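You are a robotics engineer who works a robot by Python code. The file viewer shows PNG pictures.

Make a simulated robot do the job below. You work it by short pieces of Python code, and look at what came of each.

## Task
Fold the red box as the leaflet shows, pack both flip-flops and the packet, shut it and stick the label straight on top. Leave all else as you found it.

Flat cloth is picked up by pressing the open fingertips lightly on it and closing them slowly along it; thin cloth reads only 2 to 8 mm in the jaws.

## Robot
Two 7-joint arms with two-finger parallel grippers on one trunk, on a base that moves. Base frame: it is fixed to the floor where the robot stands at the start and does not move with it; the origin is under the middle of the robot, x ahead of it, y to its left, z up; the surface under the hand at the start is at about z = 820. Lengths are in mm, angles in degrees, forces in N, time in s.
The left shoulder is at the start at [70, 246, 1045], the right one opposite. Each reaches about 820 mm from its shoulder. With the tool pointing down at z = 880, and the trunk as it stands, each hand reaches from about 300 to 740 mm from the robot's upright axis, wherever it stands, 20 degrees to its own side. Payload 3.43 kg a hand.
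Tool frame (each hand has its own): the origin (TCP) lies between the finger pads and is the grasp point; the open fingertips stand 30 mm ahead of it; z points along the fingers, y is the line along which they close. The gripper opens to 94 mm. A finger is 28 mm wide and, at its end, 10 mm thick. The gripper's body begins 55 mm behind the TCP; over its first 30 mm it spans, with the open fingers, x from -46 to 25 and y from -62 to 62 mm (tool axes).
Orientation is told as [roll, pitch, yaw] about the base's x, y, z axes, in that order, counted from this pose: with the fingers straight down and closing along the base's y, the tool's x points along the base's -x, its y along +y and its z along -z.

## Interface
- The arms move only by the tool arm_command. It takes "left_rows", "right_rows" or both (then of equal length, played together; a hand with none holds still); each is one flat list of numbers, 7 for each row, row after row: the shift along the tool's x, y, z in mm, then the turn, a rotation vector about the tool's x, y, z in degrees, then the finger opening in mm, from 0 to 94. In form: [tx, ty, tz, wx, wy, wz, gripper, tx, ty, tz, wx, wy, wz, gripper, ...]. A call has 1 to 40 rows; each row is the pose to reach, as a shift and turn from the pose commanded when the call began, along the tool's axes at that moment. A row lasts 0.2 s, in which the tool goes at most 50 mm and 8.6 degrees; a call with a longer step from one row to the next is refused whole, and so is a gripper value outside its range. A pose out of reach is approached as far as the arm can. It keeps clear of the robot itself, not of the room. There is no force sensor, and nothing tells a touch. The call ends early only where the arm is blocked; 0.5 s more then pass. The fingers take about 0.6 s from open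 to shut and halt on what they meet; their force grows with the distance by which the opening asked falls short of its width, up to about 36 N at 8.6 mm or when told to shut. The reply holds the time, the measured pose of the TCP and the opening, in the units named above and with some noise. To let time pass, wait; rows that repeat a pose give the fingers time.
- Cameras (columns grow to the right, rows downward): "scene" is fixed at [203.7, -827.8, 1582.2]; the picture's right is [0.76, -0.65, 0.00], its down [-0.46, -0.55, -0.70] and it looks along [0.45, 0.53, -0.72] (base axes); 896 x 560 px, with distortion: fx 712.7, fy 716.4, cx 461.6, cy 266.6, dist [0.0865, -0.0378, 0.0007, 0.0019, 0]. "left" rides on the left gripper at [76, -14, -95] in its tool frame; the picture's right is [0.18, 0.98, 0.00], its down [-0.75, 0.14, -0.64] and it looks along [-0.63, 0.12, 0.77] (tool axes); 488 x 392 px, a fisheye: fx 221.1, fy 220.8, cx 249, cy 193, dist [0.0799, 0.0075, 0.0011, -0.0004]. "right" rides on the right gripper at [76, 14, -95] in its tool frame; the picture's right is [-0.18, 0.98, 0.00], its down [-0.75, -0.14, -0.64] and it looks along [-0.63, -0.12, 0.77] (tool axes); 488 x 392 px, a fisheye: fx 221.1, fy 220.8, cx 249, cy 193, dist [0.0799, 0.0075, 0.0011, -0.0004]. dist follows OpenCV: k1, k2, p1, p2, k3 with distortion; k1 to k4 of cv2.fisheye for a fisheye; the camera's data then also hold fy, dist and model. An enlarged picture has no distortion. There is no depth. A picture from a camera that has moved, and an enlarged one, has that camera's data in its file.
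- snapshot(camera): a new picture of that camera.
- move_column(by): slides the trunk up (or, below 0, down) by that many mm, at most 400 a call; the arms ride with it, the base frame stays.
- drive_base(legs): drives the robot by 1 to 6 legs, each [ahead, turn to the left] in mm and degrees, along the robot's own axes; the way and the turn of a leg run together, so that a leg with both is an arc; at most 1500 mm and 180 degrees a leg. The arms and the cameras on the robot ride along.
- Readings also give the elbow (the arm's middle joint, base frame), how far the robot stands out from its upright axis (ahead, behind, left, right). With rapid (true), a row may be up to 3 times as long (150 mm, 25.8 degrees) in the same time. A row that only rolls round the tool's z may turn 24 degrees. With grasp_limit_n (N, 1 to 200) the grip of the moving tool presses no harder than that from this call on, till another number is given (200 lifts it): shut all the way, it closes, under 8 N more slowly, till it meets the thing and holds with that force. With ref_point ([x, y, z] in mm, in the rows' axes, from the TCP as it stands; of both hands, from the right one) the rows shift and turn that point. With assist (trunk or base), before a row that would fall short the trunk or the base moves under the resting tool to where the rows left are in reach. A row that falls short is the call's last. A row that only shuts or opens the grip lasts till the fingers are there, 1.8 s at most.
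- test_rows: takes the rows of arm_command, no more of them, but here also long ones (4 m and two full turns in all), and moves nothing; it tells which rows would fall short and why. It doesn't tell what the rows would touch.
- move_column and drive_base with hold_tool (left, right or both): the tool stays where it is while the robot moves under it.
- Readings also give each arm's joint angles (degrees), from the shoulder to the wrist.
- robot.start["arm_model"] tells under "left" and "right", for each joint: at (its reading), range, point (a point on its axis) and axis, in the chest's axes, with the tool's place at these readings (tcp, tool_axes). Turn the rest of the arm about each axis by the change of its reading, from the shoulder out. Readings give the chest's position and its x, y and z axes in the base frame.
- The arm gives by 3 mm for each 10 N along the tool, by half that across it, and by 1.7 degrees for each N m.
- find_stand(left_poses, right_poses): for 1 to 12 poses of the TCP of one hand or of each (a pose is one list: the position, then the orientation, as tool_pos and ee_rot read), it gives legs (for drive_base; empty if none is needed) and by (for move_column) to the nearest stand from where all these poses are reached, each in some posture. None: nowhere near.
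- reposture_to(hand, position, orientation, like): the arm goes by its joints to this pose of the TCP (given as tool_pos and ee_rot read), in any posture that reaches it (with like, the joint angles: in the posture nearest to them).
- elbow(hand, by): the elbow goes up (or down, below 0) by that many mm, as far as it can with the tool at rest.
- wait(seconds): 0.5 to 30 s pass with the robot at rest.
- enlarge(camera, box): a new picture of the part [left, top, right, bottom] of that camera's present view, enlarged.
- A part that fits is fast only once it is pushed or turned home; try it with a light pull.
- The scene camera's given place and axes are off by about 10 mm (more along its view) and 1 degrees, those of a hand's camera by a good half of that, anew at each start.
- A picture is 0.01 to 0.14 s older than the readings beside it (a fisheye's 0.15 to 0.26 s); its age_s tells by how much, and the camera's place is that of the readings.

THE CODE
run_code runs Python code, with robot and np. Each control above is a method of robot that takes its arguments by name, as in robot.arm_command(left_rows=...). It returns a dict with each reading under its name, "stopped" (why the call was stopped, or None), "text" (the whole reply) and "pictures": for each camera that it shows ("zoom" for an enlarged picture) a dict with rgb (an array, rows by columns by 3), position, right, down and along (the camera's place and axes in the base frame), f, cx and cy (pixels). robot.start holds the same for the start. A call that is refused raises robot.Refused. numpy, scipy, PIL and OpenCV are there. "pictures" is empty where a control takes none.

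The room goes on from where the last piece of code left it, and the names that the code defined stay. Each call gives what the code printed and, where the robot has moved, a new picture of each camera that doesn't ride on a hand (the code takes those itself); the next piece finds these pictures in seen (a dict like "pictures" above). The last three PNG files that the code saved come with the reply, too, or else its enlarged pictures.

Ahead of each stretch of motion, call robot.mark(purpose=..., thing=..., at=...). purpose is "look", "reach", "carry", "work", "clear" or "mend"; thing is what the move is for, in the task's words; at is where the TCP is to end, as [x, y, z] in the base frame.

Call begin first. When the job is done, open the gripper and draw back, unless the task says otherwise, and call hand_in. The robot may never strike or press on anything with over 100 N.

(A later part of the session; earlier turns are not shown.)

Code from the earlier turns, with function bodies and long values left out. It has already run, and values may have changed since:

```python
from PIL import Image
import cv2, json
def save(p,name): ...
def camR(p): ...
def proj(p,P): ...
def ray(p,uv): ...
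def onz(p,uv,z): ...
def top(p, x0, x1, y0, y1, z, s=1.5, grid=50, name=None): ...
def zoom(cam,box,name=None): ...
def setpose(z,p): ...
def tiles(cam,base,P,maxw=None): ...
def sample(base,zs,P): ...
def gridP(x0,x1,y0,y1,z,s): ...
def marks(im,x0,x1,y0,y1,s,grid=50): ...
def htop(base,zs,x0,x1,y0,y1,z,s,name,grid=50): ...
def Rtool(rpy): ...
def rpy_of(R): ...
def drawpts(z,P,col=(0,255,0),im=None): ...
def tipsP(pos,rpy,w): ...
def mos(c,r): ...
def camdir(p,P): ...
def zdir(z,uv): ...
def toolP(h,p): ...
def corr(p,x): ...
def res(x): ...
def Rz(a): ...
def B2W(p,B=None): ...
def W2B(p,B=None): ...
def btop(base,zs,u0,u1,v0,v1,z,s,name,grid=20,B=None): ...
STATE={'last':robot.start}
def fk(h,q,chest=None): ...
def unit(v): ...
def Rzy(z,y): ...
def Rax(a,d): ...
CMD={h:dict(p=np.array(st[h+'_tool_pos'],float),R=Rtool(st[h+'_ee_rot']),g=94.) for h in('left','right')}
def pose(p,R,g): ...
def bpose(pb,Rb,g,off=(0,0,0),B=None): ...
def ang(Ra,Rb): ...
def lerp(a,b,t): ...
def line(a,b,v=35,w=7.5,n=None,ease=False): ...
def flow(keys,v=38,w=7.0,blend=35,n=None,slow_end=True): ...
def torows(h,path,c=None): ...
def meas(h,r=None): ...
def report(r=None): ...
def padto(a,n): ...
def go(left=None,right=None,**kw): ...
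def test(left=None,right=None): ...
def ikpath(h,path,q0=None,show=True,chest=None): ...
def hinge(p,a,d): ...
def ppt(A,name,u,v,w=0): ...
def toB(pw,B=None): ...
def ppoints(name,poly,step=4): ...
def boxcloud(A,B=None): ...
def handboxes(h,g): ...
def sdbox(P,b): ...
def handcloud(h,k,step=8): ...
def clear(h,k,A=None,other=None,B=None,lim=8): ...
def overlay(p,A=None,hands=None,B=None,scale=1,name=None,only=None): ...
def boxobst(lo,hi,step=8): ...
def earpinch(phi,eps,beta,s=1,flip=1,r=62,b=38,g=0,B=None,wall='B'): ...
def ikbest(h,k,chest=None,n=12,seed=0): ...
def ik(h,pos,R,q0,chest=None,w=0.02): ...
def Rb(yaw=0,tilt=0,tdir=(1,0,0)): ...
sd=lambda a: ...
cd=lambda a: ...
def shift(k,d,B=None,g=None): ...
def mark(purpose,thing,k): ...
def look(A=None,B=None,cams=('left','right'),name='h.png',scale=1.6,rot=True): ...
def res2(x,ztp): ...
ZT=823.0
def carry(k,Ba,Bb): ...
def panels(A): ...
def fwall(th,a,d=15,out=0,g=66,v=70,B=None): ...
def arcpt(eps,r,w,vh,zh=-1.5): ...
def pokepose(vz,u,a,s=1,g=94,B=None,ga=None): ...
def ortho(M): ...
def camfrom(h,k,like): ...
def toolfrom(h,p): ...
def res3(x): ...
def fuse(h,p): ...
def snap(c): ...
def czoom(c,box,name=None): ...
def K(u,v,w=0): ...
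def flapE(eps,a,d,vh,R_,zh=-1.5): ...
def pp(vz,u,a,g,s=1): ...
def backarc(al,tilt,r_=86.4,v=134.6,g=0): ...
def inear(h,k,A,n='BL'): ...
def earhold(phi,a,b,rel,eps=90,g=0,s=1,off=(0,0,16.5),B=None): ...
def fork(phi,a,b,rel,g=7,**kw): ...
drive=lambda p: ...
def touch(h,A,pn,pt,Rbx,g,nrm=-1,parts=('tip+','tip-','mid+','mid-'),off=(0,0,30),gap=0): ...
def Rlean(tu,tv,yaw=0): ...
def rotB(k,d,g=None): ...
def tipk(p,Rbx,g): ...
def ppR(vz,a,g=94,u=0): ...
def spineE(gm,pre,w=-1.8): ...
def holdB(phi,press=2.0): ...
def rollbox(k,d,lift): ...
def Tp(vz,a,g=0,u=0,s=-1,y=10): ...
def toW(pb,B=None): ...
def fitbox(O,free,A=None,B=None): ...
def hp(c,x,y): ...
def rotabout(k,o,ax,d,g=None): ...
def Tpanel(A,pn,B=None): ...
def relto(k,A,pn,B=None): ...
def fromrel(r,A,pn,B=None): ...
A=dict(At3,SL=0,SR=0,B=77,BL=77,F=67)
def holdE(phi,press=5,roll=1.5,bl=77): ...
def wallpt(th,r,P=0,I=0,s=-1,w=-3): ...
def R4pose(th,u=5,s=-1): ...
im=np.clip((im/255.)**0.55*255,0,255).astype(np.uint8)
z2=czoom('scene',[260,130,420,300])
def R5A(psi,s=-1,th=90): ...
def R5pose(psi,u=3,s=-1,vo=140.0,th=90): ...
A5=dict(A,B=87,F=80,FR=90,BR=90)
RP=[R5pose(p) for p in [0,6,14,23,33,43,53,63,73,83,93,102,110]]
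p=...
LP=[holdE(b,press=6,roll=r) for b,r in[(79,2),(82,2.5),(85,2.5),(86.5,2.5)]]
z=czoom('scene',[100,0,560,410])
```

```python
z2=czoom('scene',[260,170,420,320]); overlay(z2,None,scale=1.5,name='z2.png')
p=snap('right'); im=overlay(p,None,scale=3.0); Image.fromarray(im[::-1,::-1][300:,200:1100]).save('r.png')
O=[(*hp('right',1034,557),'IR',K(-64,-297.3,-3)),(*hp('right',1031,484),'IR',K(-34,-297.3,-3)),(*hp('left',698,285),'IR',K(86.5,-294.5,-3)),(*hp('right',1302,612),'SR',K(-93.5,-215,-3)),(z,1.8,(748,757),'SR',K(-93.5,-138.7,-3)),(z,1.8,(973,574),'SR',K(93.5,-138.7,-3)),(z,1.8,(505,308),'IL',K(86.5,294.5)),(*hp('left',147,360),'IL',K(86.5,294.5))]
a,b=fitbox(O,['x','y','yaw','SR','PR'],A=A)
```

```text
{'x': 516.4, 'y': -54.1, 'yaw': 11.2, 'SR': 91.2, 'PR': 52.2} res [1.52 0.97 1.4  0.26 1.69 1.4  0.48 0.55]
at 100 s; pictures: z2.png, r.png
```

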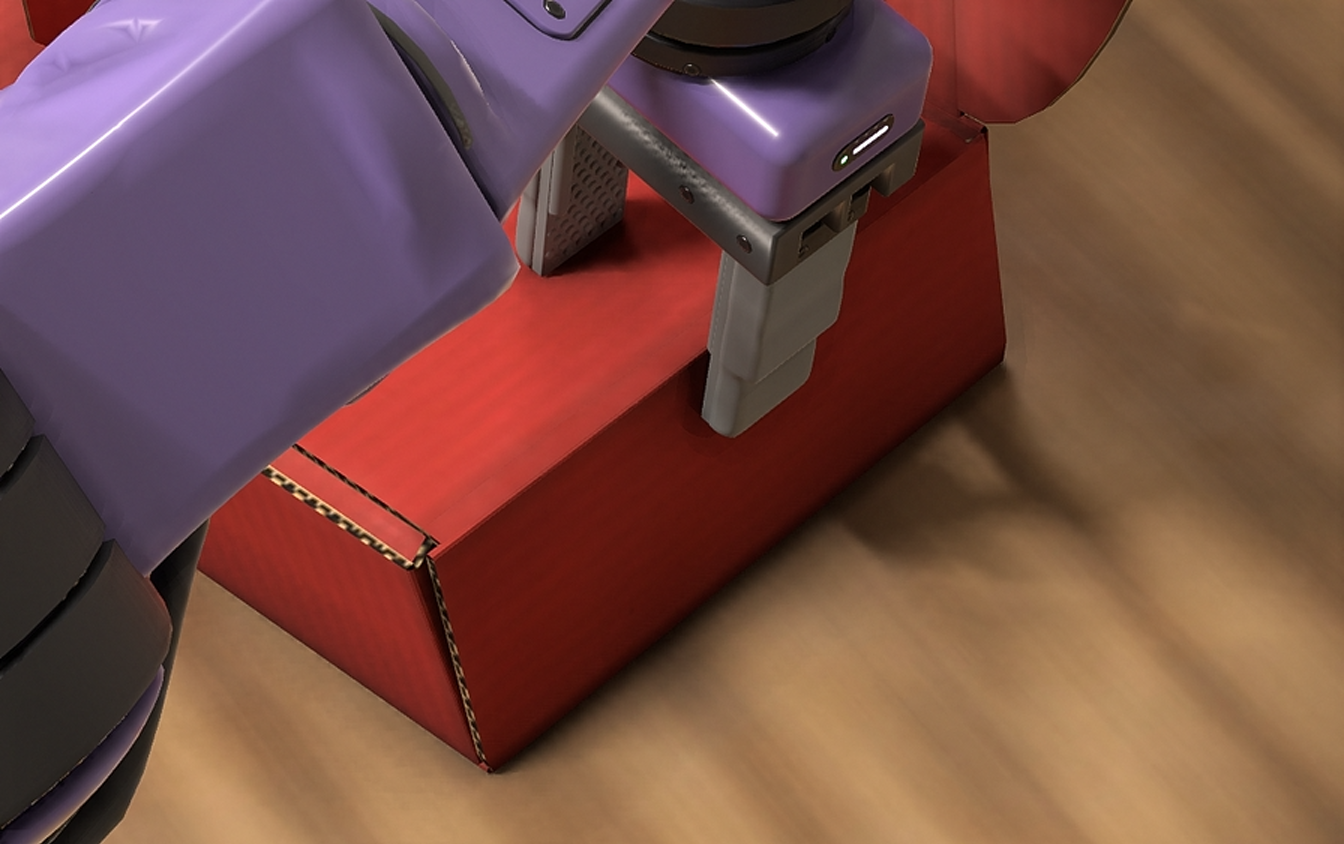

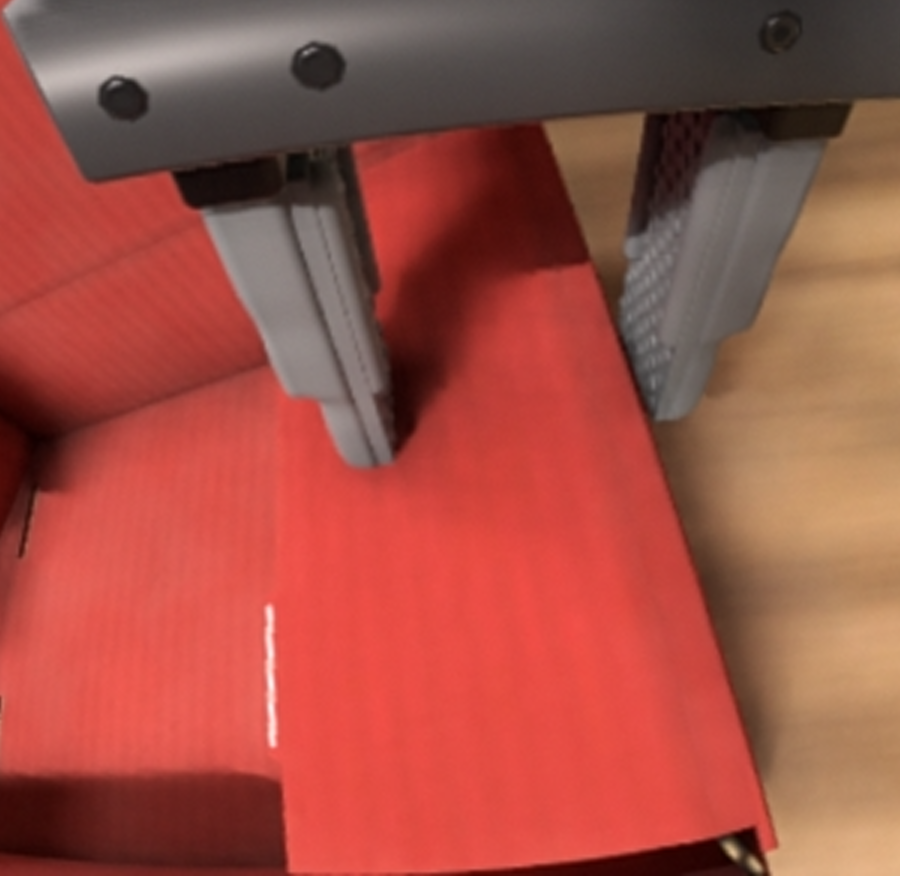

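```python
BOX=b; 
def R5b(psi,u=3,s=-1,vo=140.3,r0=43,r1=52):
    n='R' if s<0 else 'L'; P=np.interp(psi,[100,130,180],[95,108,92])
    t=np.interp(psi,[100,120,150,170,180],[17,14,8,3,0]); r=np.interp(psi,[100,135],[r0,r1])
    C=wallpt(90,81.9+r,P,psi-P,s); g=(vo-C[0])/cd(t)
    k=Tp(C,t,g,u,s,0); N=20
    k['p'][2]-=N*sd(psi)/3.3*0.9
    k['g']=max(0,g-N*(-cd(psi))/4.2)
    return k
ps=[108,116,125,134,143,152,160,167,173,178,180]
RP=[R5b(p) for p in ps]; RP[-1]['g']=0; RP[-2]['g']=5
RP.append(dict(RP[-1]))
print(toB(CMD['right']['p']),CMD['right']['g'])
for p,k in zip(ps,RP): print(p,toB(k['p']),round(k['g'],1))
mark('work','right inner wall',RP[-1])
go(right=RP,grasp_limit_n=200)
A.update(SR=90,PR=90,IR=90,F=86)
z=czoom('scene',[100,0,560,410]); overlay(z,A,scale=1.8,name='z1.png')
P1=look(A)
```

```text
[   1.41 -122.03   87.81] 51.93994223888064
108 [   3.   -122.11   79.89] 53.3
116 [   3.   -121.59   73.7 ] 52.2
125 [   3.   -121.56   66.94] 49.6
134 [   3.   -122.1    60.83] 45.7
143 [   3.   -123.94   57.24] 39.3
152 [   3.   -126.23   54.79] 32.1
160 [   3.   -128.4    53.49] 25.2
167 [   3.   -130.46   52.94] 19.0
173 [   3.   -132.24   52.94] 13.6
178 [   3.   -133.7    53.25] 5
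180 [   3.   -134.29   53.45] 0
t 103.0 stopped: None chest [-1.7, 1.4, 1044.5]
  left pos [520.5  95.9 895.2] err(box axes) [ 0.68 -1.18  4.37] rot err [-0.74 -0.6   0.44] g 2.1 q [134  21  45 102 -45 -65  77]
  right pos [ 544.  -181.7  881.7] err(box axes) [-0.8   3.72  5.25] rot err [ 2.9  -0.21 -0.34] g 21.6 q [127  31  43  91 -32 -78  50]
at 103 s; pictures: scene, z1.png, h.png
```

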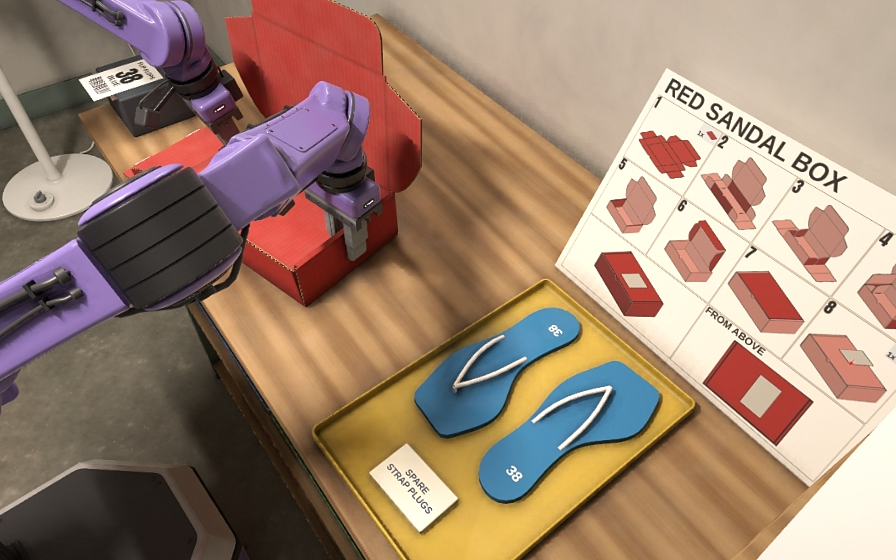

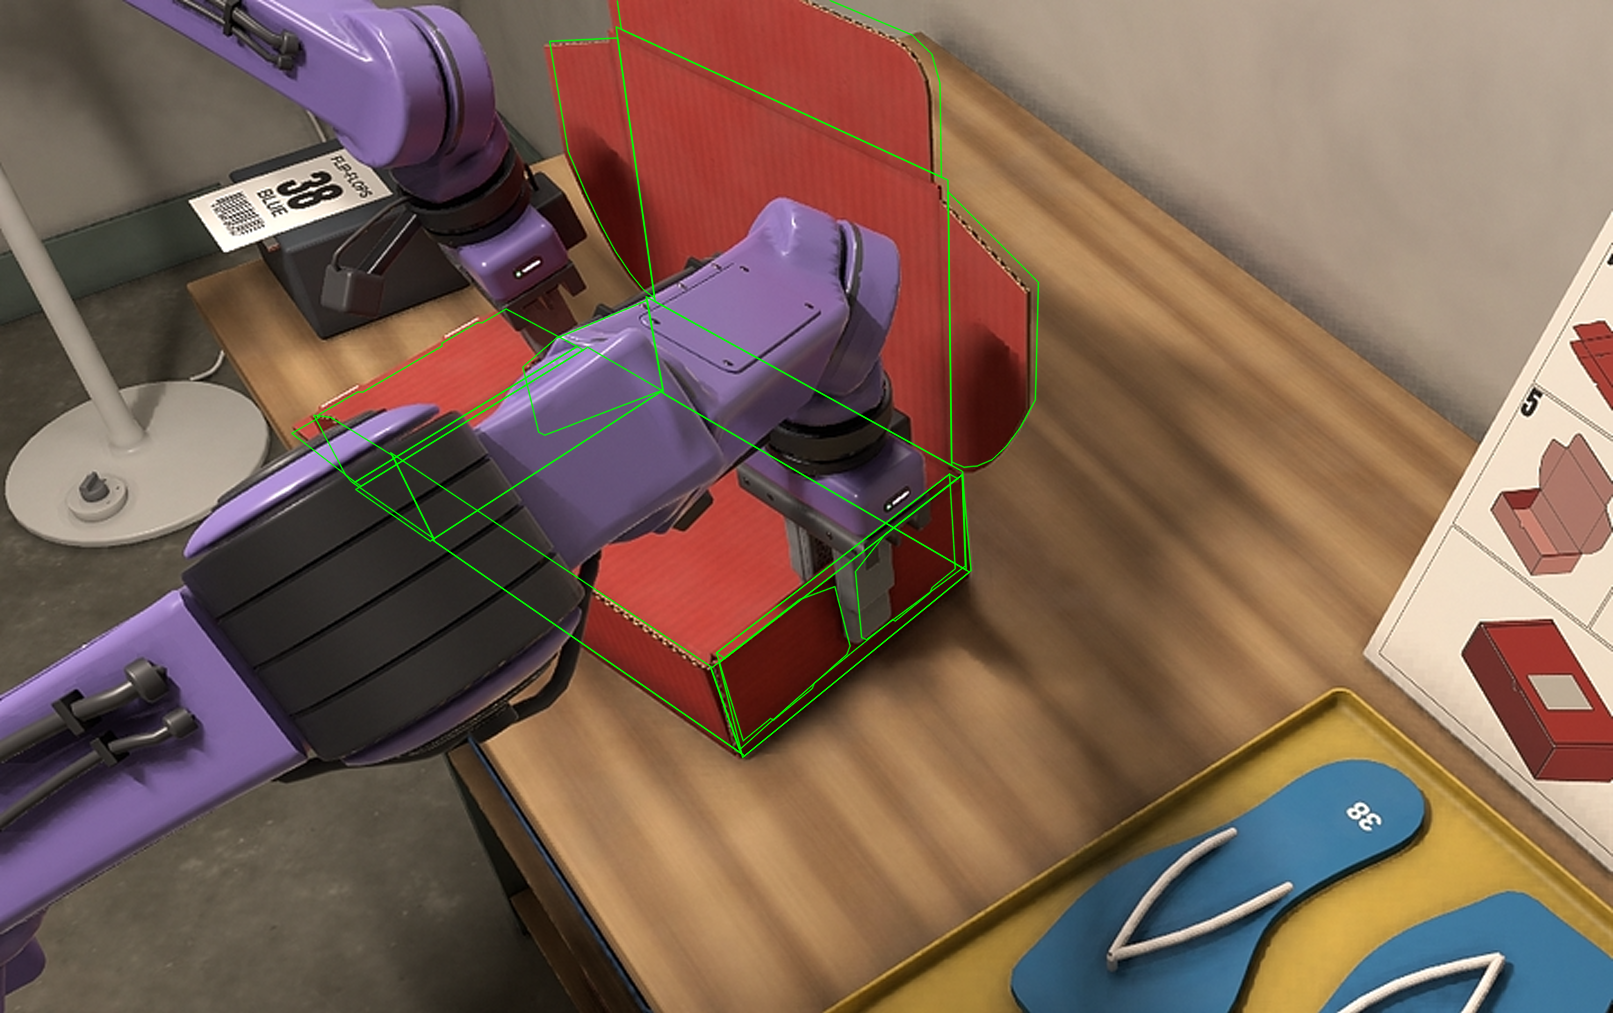

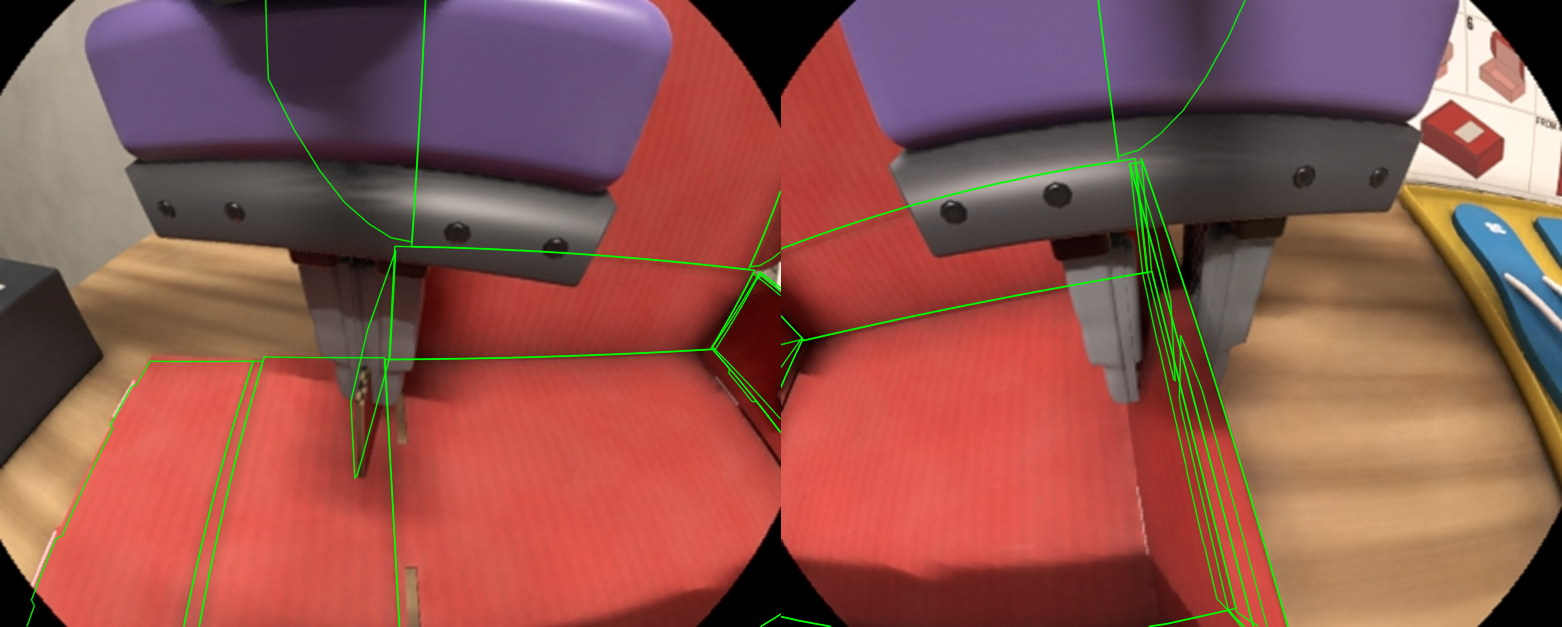

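```python
z2=czoom('scene',[275,210,345,290]); overlay(z2,None,scale=1.5,name='z2.png')
zr=czoom('right',[170,0,330,170]); Image.fromarray(np.clip((zr['rgb'][::-1,::-1]/255.)**0.8*255,0,255).astype(np.uint8)).save('r.png')
zl=czoom('left',[0,90,100,240]); Image.fromarray(np.clip((zl['rgb'][::-1,::-1]/255.)**0.6*255,0,255).astype(np.uint8)).save('l.png')
for c,x,y in[('right',1138,487),('right',1147,555),('right',1158,620),('left',718,378),('left',738,405)]:
    p,s,uv=hp(c,x,y); uv=((uv[0]+.5)/s-.5,(uv[1]+.5)/s-.5); print(c,[toB(onz(p,uv,ZT+zz)) for zz in(0,3)])
print(toB(meas('right')['p']))
```

```text
right [array([ -36.42, -110.  ,    0.  ]), array([ -37.15, -110.2 ,    3.  ])]
right [array([ -64.45, -109.01,    0.  ]), array([ -64.63, -109.23,    3.  ])]
right [array([ -89.45, -108.71,    0.  ]), array([ -89.13, -108.94,    3.  ])]
left [array([  59.62, -113.96,    0.  ]), array([  57.24, -108.86,    3.  ])]
left [array([  32.91, -112.52,    0.  ]), array([  31.05, -107.45,    3.  ])]
[   2.2  -130.57   58.7 ]
at 103 s; pictures: z2.png, r.png, l.png
```

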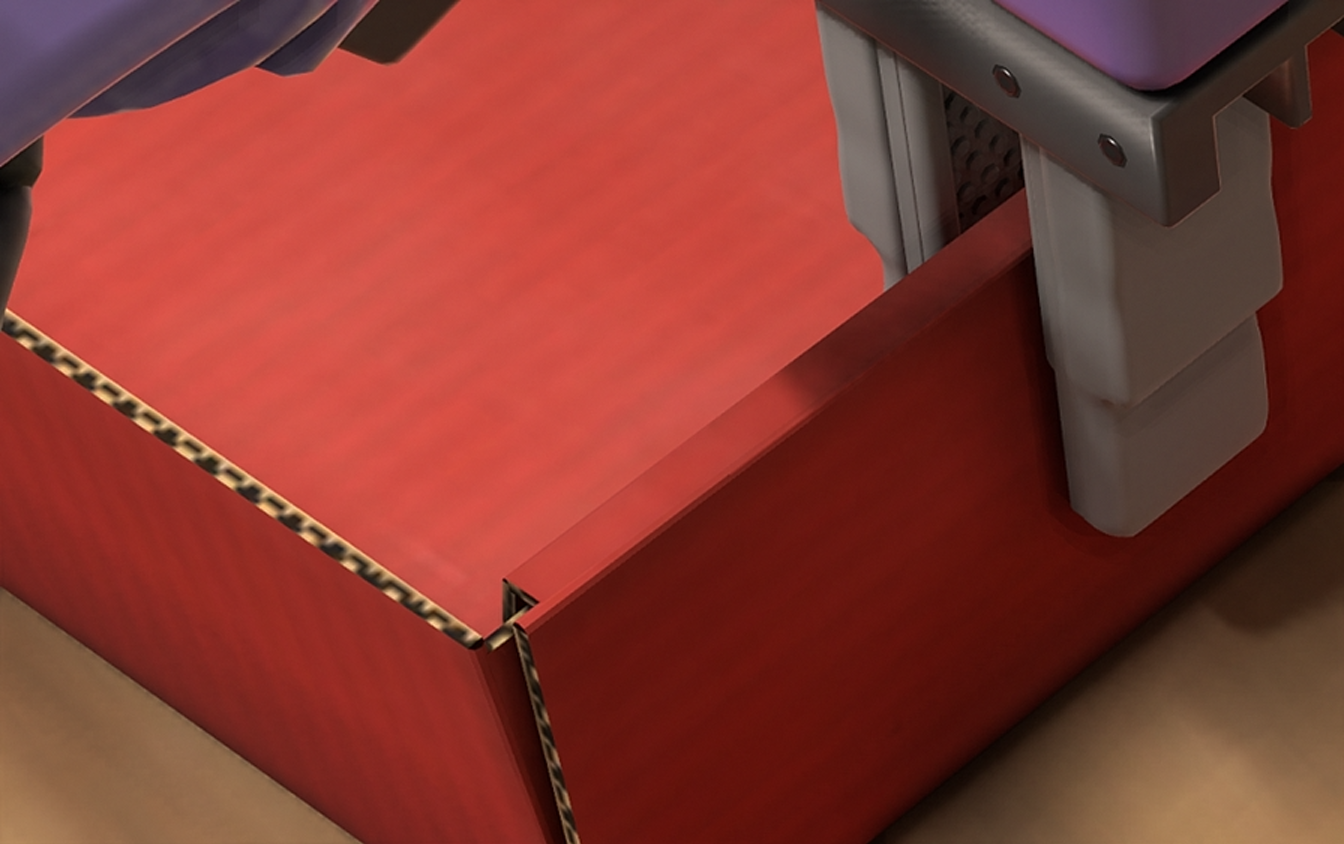

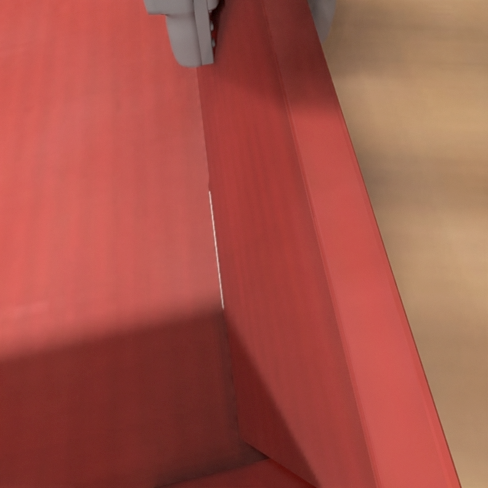

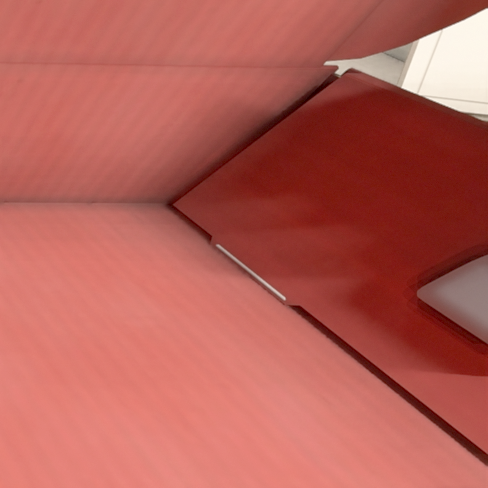

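```python
def Op(zo,t,gg,u=3,s=-1,vo=140.3,g=0):
    k=bpose((u,s*vo,zo),Rb(0,t,(0,-s,0)),g,off=(0,s*gg/2,30)); return k
m=meas('right'); print(toB(m['p']+m['R']@[0,-m['g']/2,30]),toB(m['p']+m['R']@[0,m['g']/2,30]))
RP=[Op(28,3,19),Op(29.5,6,19),Op(29.5,8,18),Op(29.5,8,18)]
print([toB(k['p']) for k in RP])
mark('work','right inner wall',RP[-1])
go(right=RP)
zr=czoom('right',[170,0,330,170]); Image.fromarray(np.clip((zr['rgb'][::-1,::-1]/255.)**0.8*255,0,255).astype(np.uint8)).save('r.png')
zl=czoom('left',[0,90,100,240]); Image.fromarray(np.clip((zl['rgb'][::-1,::-1]/255.)**0.6*255,0,255).astype(np.uint8)).save('l.png')
z2=czoom('scene',[275,210,345,290]); overlay(z2,None,scale=1.5,name='z2.png')
m=meas('right'); print(toB(m['p']+m['R']@[0,-m['g']/2,30]),toB(m['p']+m['R']@[0,m['g']/2,30]))
```

```text
[   2.25 -139.84   28.19] [   2.38 -118.27   29.29]
[array([   3.  , -132.38,   58.46]), array([   3.  , -133.99,   60.33]), array([   3.  , -135.56,   60.46]), array([   3.  , -135.56,   60.46])]
t 104.2 stopped: None chest [-0.2, -0.3, 1044.6]
  left pos [520.8  96.  895.4] err(box axes) [ 1.   -1.14  4.57] rot err [-0.67 -0.31  0.44] g 2.1 q [134  21  45 102 -45 -65  77]
  right pos [ 544.9 -186.1  883.4] err(box axes) [-0.77  0.5  -0.06] rot err [-1.4   0.01 -0.44] g 15.8 q [127  33  43  91 -30 -77  47]
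[   2.19 -139.46   29.69] [   2.32 -123.77   31.51]
at 104 s; pictures: scene, r.png, l.png, z2.png
```

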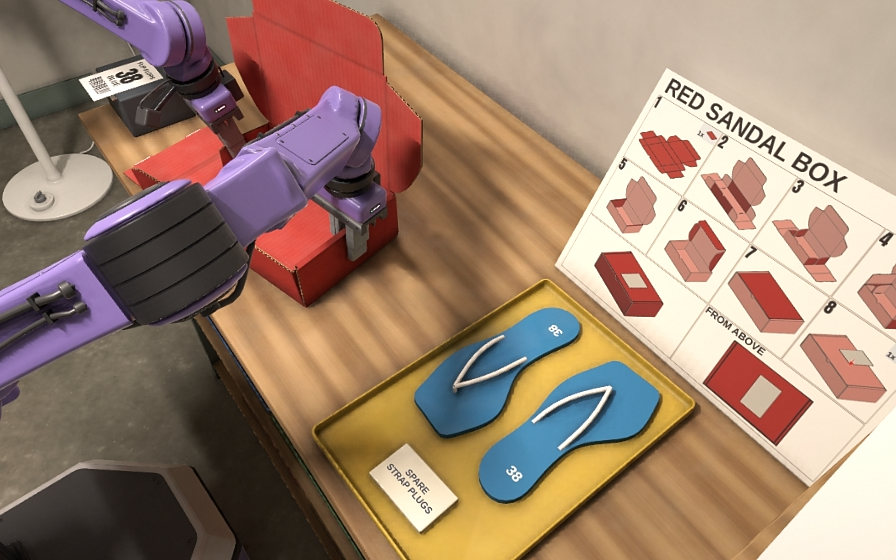

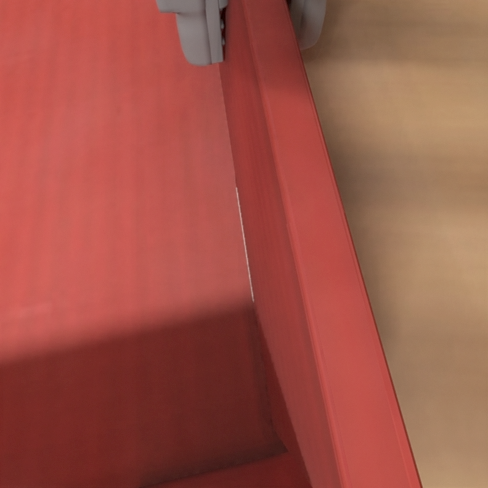

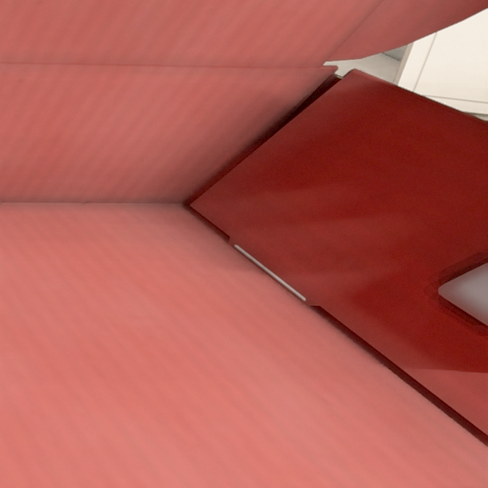

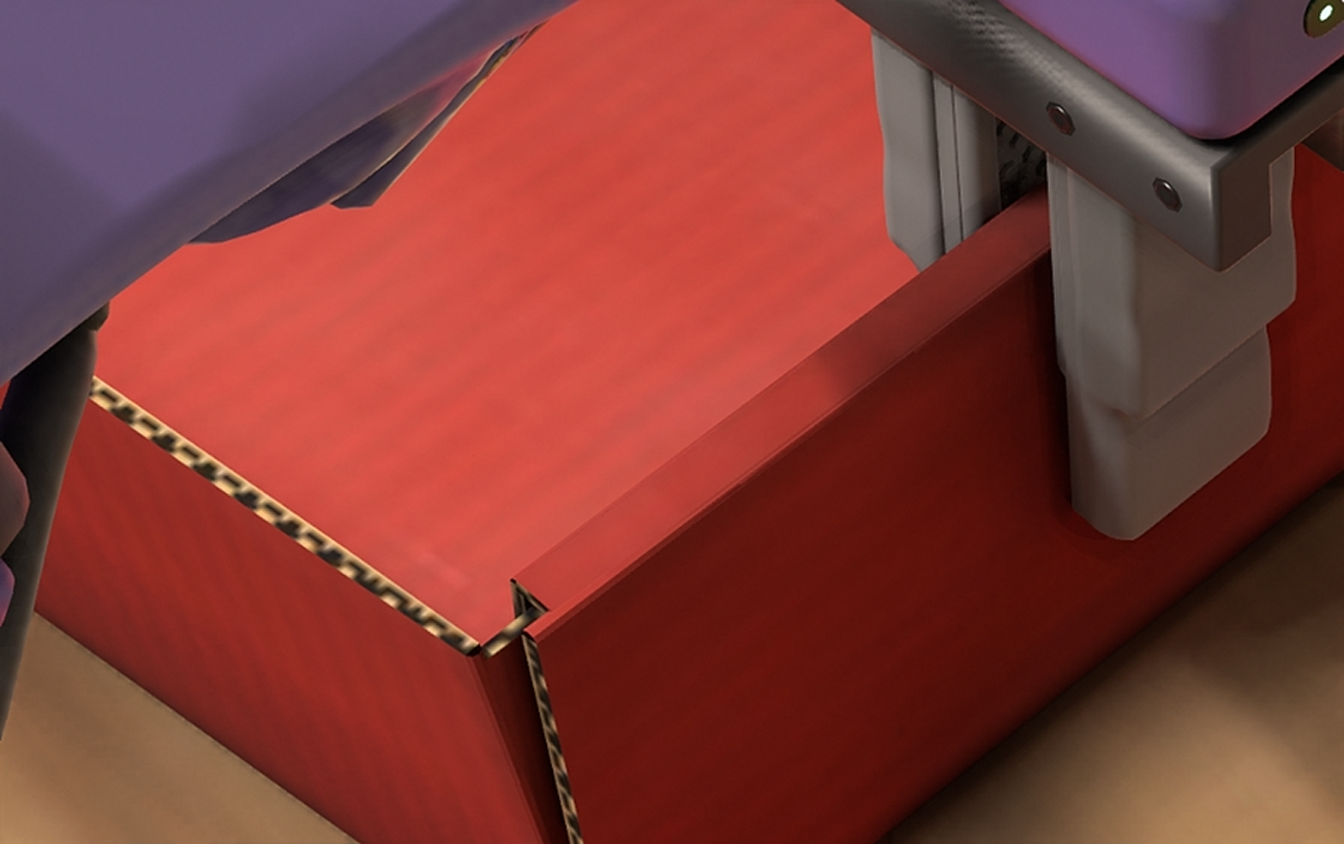

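```python
def Ip(vi,zi,t,u=3,s=-1,g=None,dt=0,vo=142.5):
    gg=max((vo-vi)*cd(t)-(78-zi)*sd(t),(140.5-vi)/cd(t))
    k=bpose((u,s*vi,zi),Rb(0,t,(0,-s,0)),gg,off=(0,-s*gg/2,30))
    if dt: k['R']=Rz(BOX['yaw'])@Rb(0,t+dt,(0,-s,0))
    if g is not None: k['g']=g
    return k
RP=[Ip(123,29,2),Ip(122.5,25,-3),Ip(122,22,-8),Ip(125,22.5,-8,g=10,dt=-1),Ip(128.3,23.5,-7,g=0,dt=-2),Ip(128.8,24.5,-4,g=0,dt=-2),Ip(128.8,24.5,-2,g=0,dt=-2),Ip(128.8,24.5,-2,g=0,dt=-2)]
for k in RP: print(toB(k['p']),k['g'],clear('right',k,dict(A,IR=85),other=CMD['left'],lim=2))
mark('work','right inner wall',RP[-1])
go(right=RP)
def three():
    zr=czoom('right',[170,0,330,170]); Image.fromarray(np.clip((zr['rgb'][::-1,::-1]/255.)**0.8*255,0,255).astype(np.uint8)).save('r.png')
    zl=czoom('left',[0,90,100,240]); Image.fromarray(np.clip((zl['rgb'][::-1,::-1]/255.)**0.6*255,0,255).astype(np.uint8)).save('l.png')
    z2=czoom('scene',[275,210,345,290]); overlay(z2,None,scale=1.2,name='z2.png')
    m=meas('right'); print(toB(m['p']+m['R']@[0,-m['g']/2,30]),toB(m['p']+m['R']@[0,m['g']/2,30]))
three()
```

```text
[   3.   -132.93   58.67] 17.77804578844982 [(0.6, 'tip-', 'SR'), (1.4, 'mid-', 'SR'), (1.4, 'tip+', 'IR')]
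[   3.   -132.29   55.55] 22.7463963759675 [(1.5, 'tip+', 'IR')]
[   3.   -131.74   53.66] 28.094189062965857 [(1.9, 'tip+', 'IR')]
[   3.   -133.23   53.95] 10 [(-6.0, 'tip+', 'IR'), (-5.4, 'mid-', 'SR'), (-4.3, 'mid-', 'PR'), (-1.9, 'mid+', 'IR'), (-1.0, 'tip-', 'SR'), (-0.8, 'mid-', 'BR'), (-0.5, 'mid-', 'FR'), (1.4, 'tip+', 'BR'), (1.5, 'tip+', 'FR'), (1.8, 'tip-', 'FR'), (1.9, 'tip-', 'BR')]
[   3.   -134.93   54.54] 0 [(-8.6, 'mid-', 'SR'), (-7.8, 'mid+', 'IR'), (-7.5, 'mid-', 'PR'), (-4.8, 'tip+', 'BR'), (-4.7, 'tip+', 'FR'), (-3.9, 'mid-', 'BR'), (-3.8, 'tip-', 'SR'), (-3.6, 'mid-', 'FR'), (-2.1, 'tip+', 'IR'), (-1.7, 'tip+', 'SR'), (-1.5, 'mid+', 'PR'), (-1.4, 'tip-', 'FR'), (-1.3, 'mid+', 'FR'), (-1.3, 'tip-', 'BR'), (-1.2, 'mid+', 'BR'), (0.3, 'mid-', 'IR')]
[   3.   -135.39   55.03] 0 [(-8.4, 'mid+', 'IR'), (-7.1, 'mid-', 'SR'), (-5.8, 'mid-', 'PR'), (-4.1, 'tip-', 'SR'), (-3.9, 'tip+', 'BR'), (-3.8, 'tip+', 'FR'), (-3.2, 'mid+', 'PR'), (-2.9, 'mid-', 'BR'), (-2.7, 'mid-', 'FR'), (-2.1, 'tip+', 'IR'), (-1.5, 'mid+', 'BR'), (-1.5, 'mid+', 'FR'), (-1.2, 'tip-', 'FR'), (-1.1, 'tip-', 'BR'), (-0.7, 'tip+', 'SR'), (1.8, 'mid+', 'SR'), (1.9, 'mid-', 'IR')]
[   3.   -135.53   54.75] 0 [(-8.6, 'mid+', 'IR'), (-6.2, 'mid-', 'SR'), (-4.9, 'mid-', 'PR'), (-4.1, 'mid+', 'PR'), (-4.0, 'tip-', 'SR'), (-3.2, 'tip+', 'FR'), (-3.1, 'tip+', 'BR'), (-2.4, 'mid-', 'BR'), (-2.3, 'mid-', 'FR'), (-2.3, 'tip+', 'IR'), (-1.5, 'mid+', 'BR'), (-1.5, 'mid+', 'FR'), (-1.3, 'tip-', 'FR'), (-1.2, 'tip-', 'BR'), (0.1, 'tip+', 'SR'), (1.8, 'mid+', 'SR')]
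[   3.   -135.53   54.75] 0 [(-8.6, 'mid+', 'IR'), (-6.2, 'mid-', 'SR'), (-4.9, 'mid-', 'PR'), (-4.1, 'mid+', 'PR'), (-4.0, 'tip-', 'SR'), (-3.2, 'tip+', 'FR'), (-3.1, 'tip+', 'BR'), (-2.4, 'mid-', 'BR'), (-2.3, 'mid-', 'FR'), (-2.3, 'tip+', 'IR'), (-1.5, 'mid+', 'BR'), (-1.5, 'mid+', 'FR'), (-1.3, 'tip-', 'FR'), (-1.2, 'tip-', 'BR'), (0.1, 'tip+', 'SR'), (1.8, 'mid+', 'SR')]
t 106.2 stopped: None chest [-1.2, 0.7, 1044.3]
  left pos [520.6  96.  895.2] err(box axes) [ 0.8  -1.11  4.37] rot err [-0.72 -0.51  0.54] g 2.1 q [134  21  44 102 -45 -65  77]
  right pos [ 545.2 -187.6  880.8] err(box axes) [-0.77 -1.06  3.05] rot err [ 0.7  -0.3  -0.24] g 13.7 q [129  27  40  92 -34 -79  53]
[   2.35 -145.16   28.24] [   2.41 -131.48   27.46]
at 106 s; pictures: scene, r.png, l.png, z2.png
```

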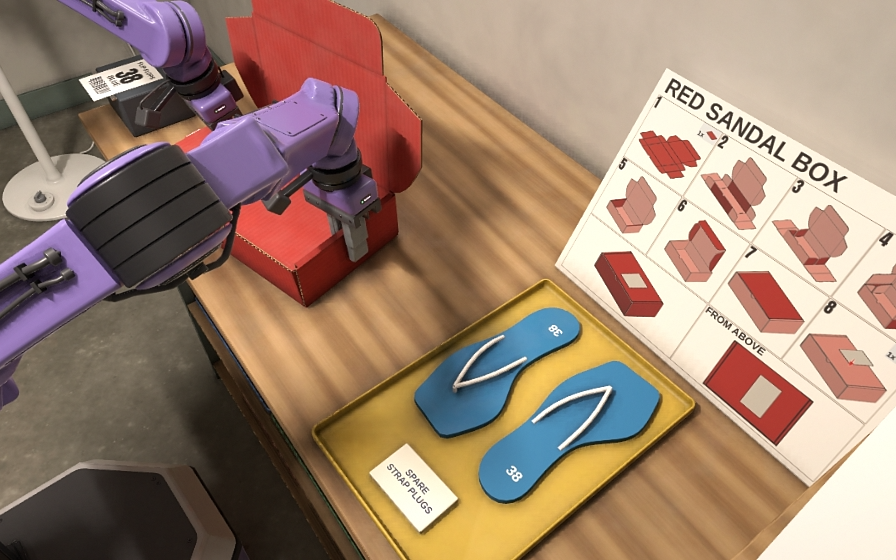

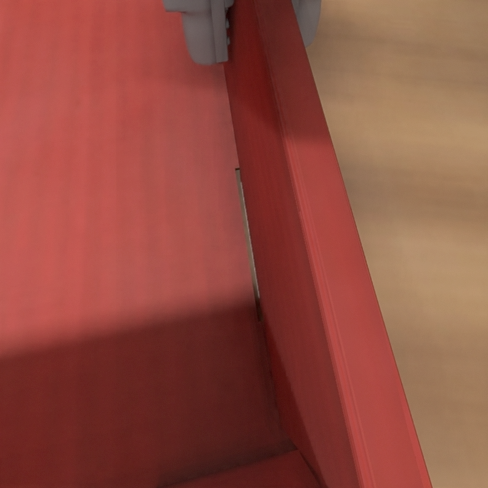

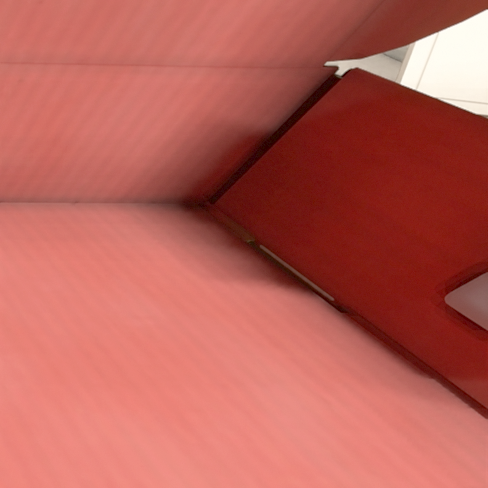

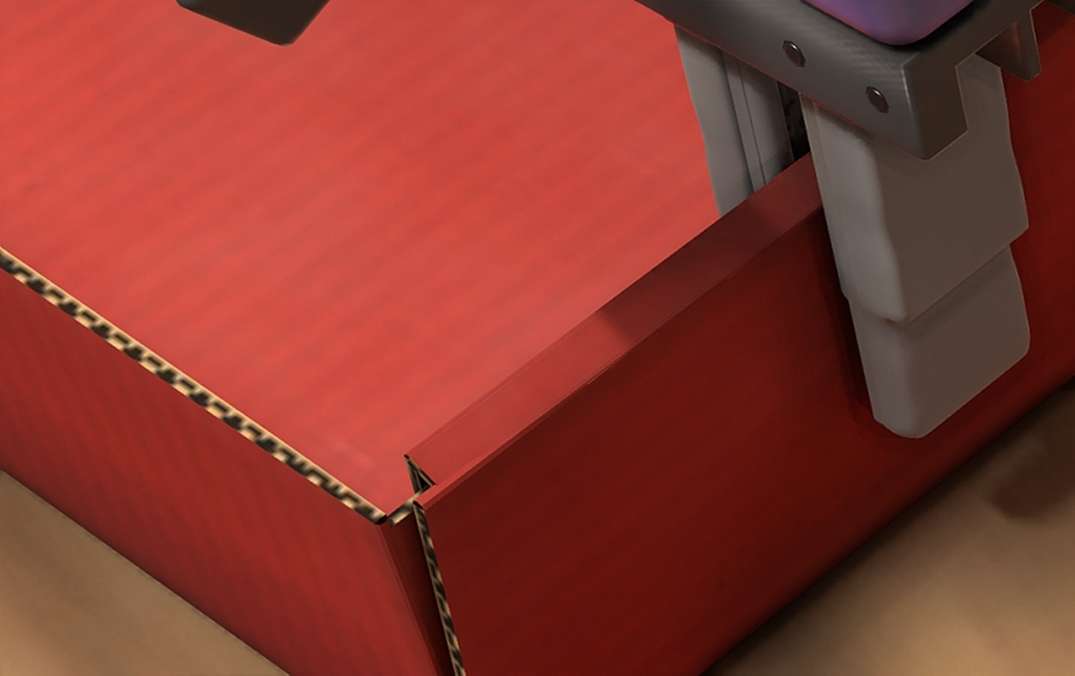

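```python
print(STATE['last']['text'][:300], [k for k in STATE['last'].keys()])
RP=[Ip(129.3,21,-4,g=0,dt=-2),Ip(129.3,17,-7,g=0,dt=-2),Ip(129.3,13.5,-9,g=0,dt=-2),Ip(129.3,13.5,-9,g=0,dt=-2)]
mark('work','right inner wall',RP[-1])
r=go(right=RP); print(r['text'][:200])
three()
```

```text
time_s: 106.2
left_tool_pos: [520.6, 96.0, 895.2]
left_ee_rot: [0.4, -12.2, -1.3]
left_gripper_width: 2.1
left_joint angles: [133.8, 20.7, 44.5, 102.2, -45.0, -64.8, 77.0]
left_elbow: [285.9, 331.3, 1225.2]
right_tool_pos: [545.2, -187.6, 880.8]
right_ee_rot: [-3.3, -0.3, 11.0]
right_gripper_width:  ['stopped', 'text', 'time_s', 'left_tool_pos', 'left_ee_rot', 'left_gripper_width', 'left_joint angles', 'left_elbow', 'right_tool_pos', 'right_ee_rot', 'right_gripper_width', 'right_joint angles', 'right_elbow', "right joints allow a turn about the tool's z of", 'trunk travel left (down, up)', 'robot x, y, heading', 'stands out', 'chest position', 'chest axes', 'pictures']
t 107.6 stopped: None chest [-4.0, 0.3, 1044.9]
  left pos [520.4  96.1 895. ] err(box axes) [ 0.62 -0.97  4.17] rot err [-0.74 -0.6   0.44] g 2.1 q [134  21  44 102 -45 -65  77]
  right pos [ 545.2 -187.2  880.3] err(box axes) [-0.69 -0.17 12.36] rot err [ 2.8  -0.31 -0.23] g 16.5 q [130  24  39  91 -35 -80  56]
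time_s: 107.6
left_tool_pos: [520.4, 96.1, 895.0]
left_ee_rot: [0.4, -12.3, -1.4]
left_gripper_width: 2.1
left_joint angles: [133.6, 20.6, 44.5, 102.0, -45.2, -64.7, 76.9]
left_elbow: [288.2, 328.6, 1
[   2.41 -148.65   28.78] [   2.49 -132.31   26.43]
at 108 s; pictures: scene, r.png, l.png, z2.png
```

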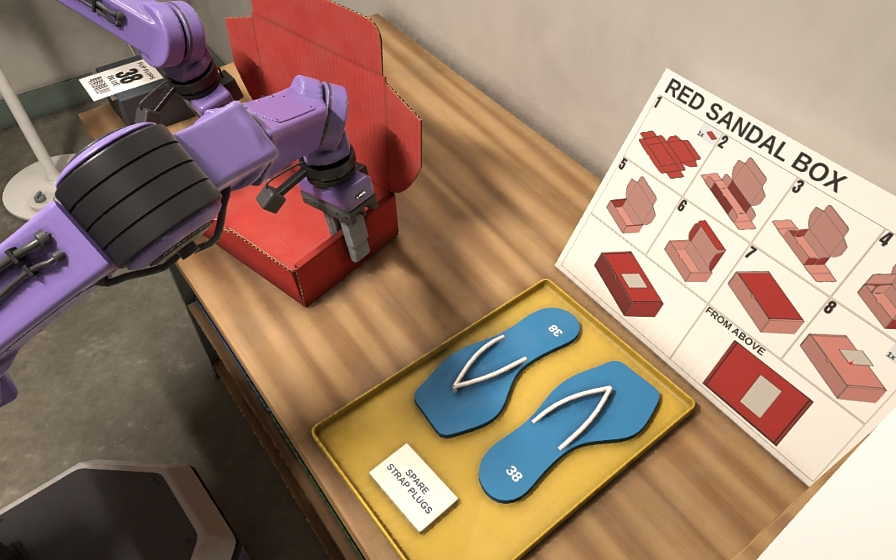

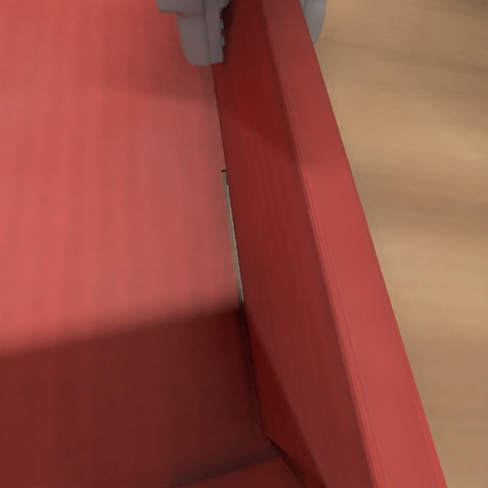

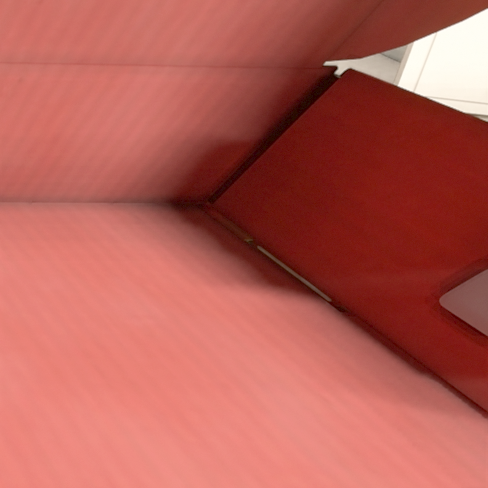

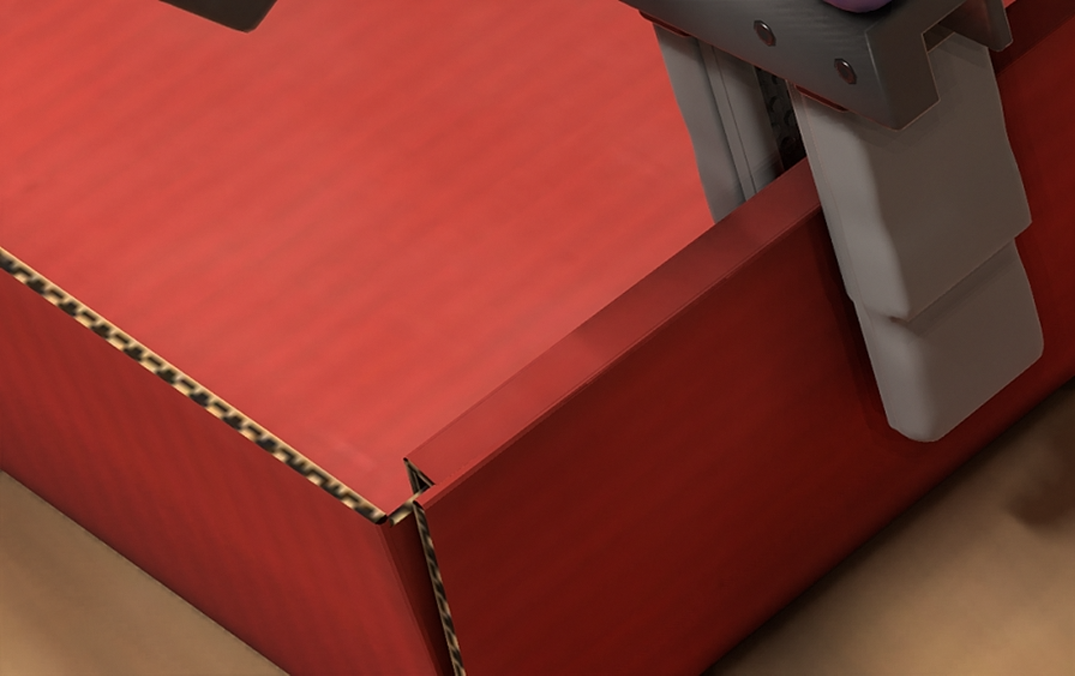

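```python
print(STATE['last']['text'])
zr=czoom('right',[250,60,305,135]); Image.fromarray(cv2.resize(np.clip((zr['rgb'][::-1,::-1]/255.)**0.7*255,0,255).astype(np.uint8),None,fx=2,fy=2,interpolation=cv2.INTER_CUBIC)).save('r.png')
zl=czoom('left',[10,125,55,180]); Image.fromarray(cv2.resize(np.clip((zl['rgb'][::-1,::-1]/255.)**0.5*255,0,255).astype(np.uint8),None,fx=2,fy=2,interpolation=cv2.INTER_CUBIC)).save('l.png')
z2=czoom('scene',[285,252,315,282]); overlay(z2,None,scale=1.5,name='z2.png')
print(zr['rgb'].shape,zl['rgb'].shape,z2['rgb'].shape)
```

```text
time_s: 107.6
left_tool_pos: [520.4, 96.1, 895.0]
left_ee_rot: [0.4, -12.3, -1.4]
left_gripper_width: 2.1
left_joint angles: [133.6, 20.6, 44.5, 102.0, -45.2, -64.7, 76.9]
left_elbow: [288.2, 328.6, 1221.8]
right_tool_pos: [545.2, -187.2, 880.3]
right_ee_rot: [-8.2, -0.3, 11.0]
right_gripper_width: 16.5
right_joint angles: [129.8, 23.5, 38.9, 91.4, -34.9, -79.5, 55.8]
right_elbow: [292.8, -344.0, 1202.8]
right joints allow a turn about the tool's z of: [150.0, -280.0]
trunk travel left (down, up): [-625.0, 215.0]
robot x, y, heading: [3.1, -1.1, 0.1]
stands out: [595.0, 272.0, 402.0, 423.0]
chest position: [-4.0, 0.3, 1044.9]
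chest axes: [[1.0, -0.0003, 0.0031], [0.0003, 1.0, 0.0002], [-0.0031, -0.0002, 1.0]]
(488, 488, 3) (488, 488, 3) (563, 896, 3)
at 108 s; pictures: r.png, l.png, z2.png
```

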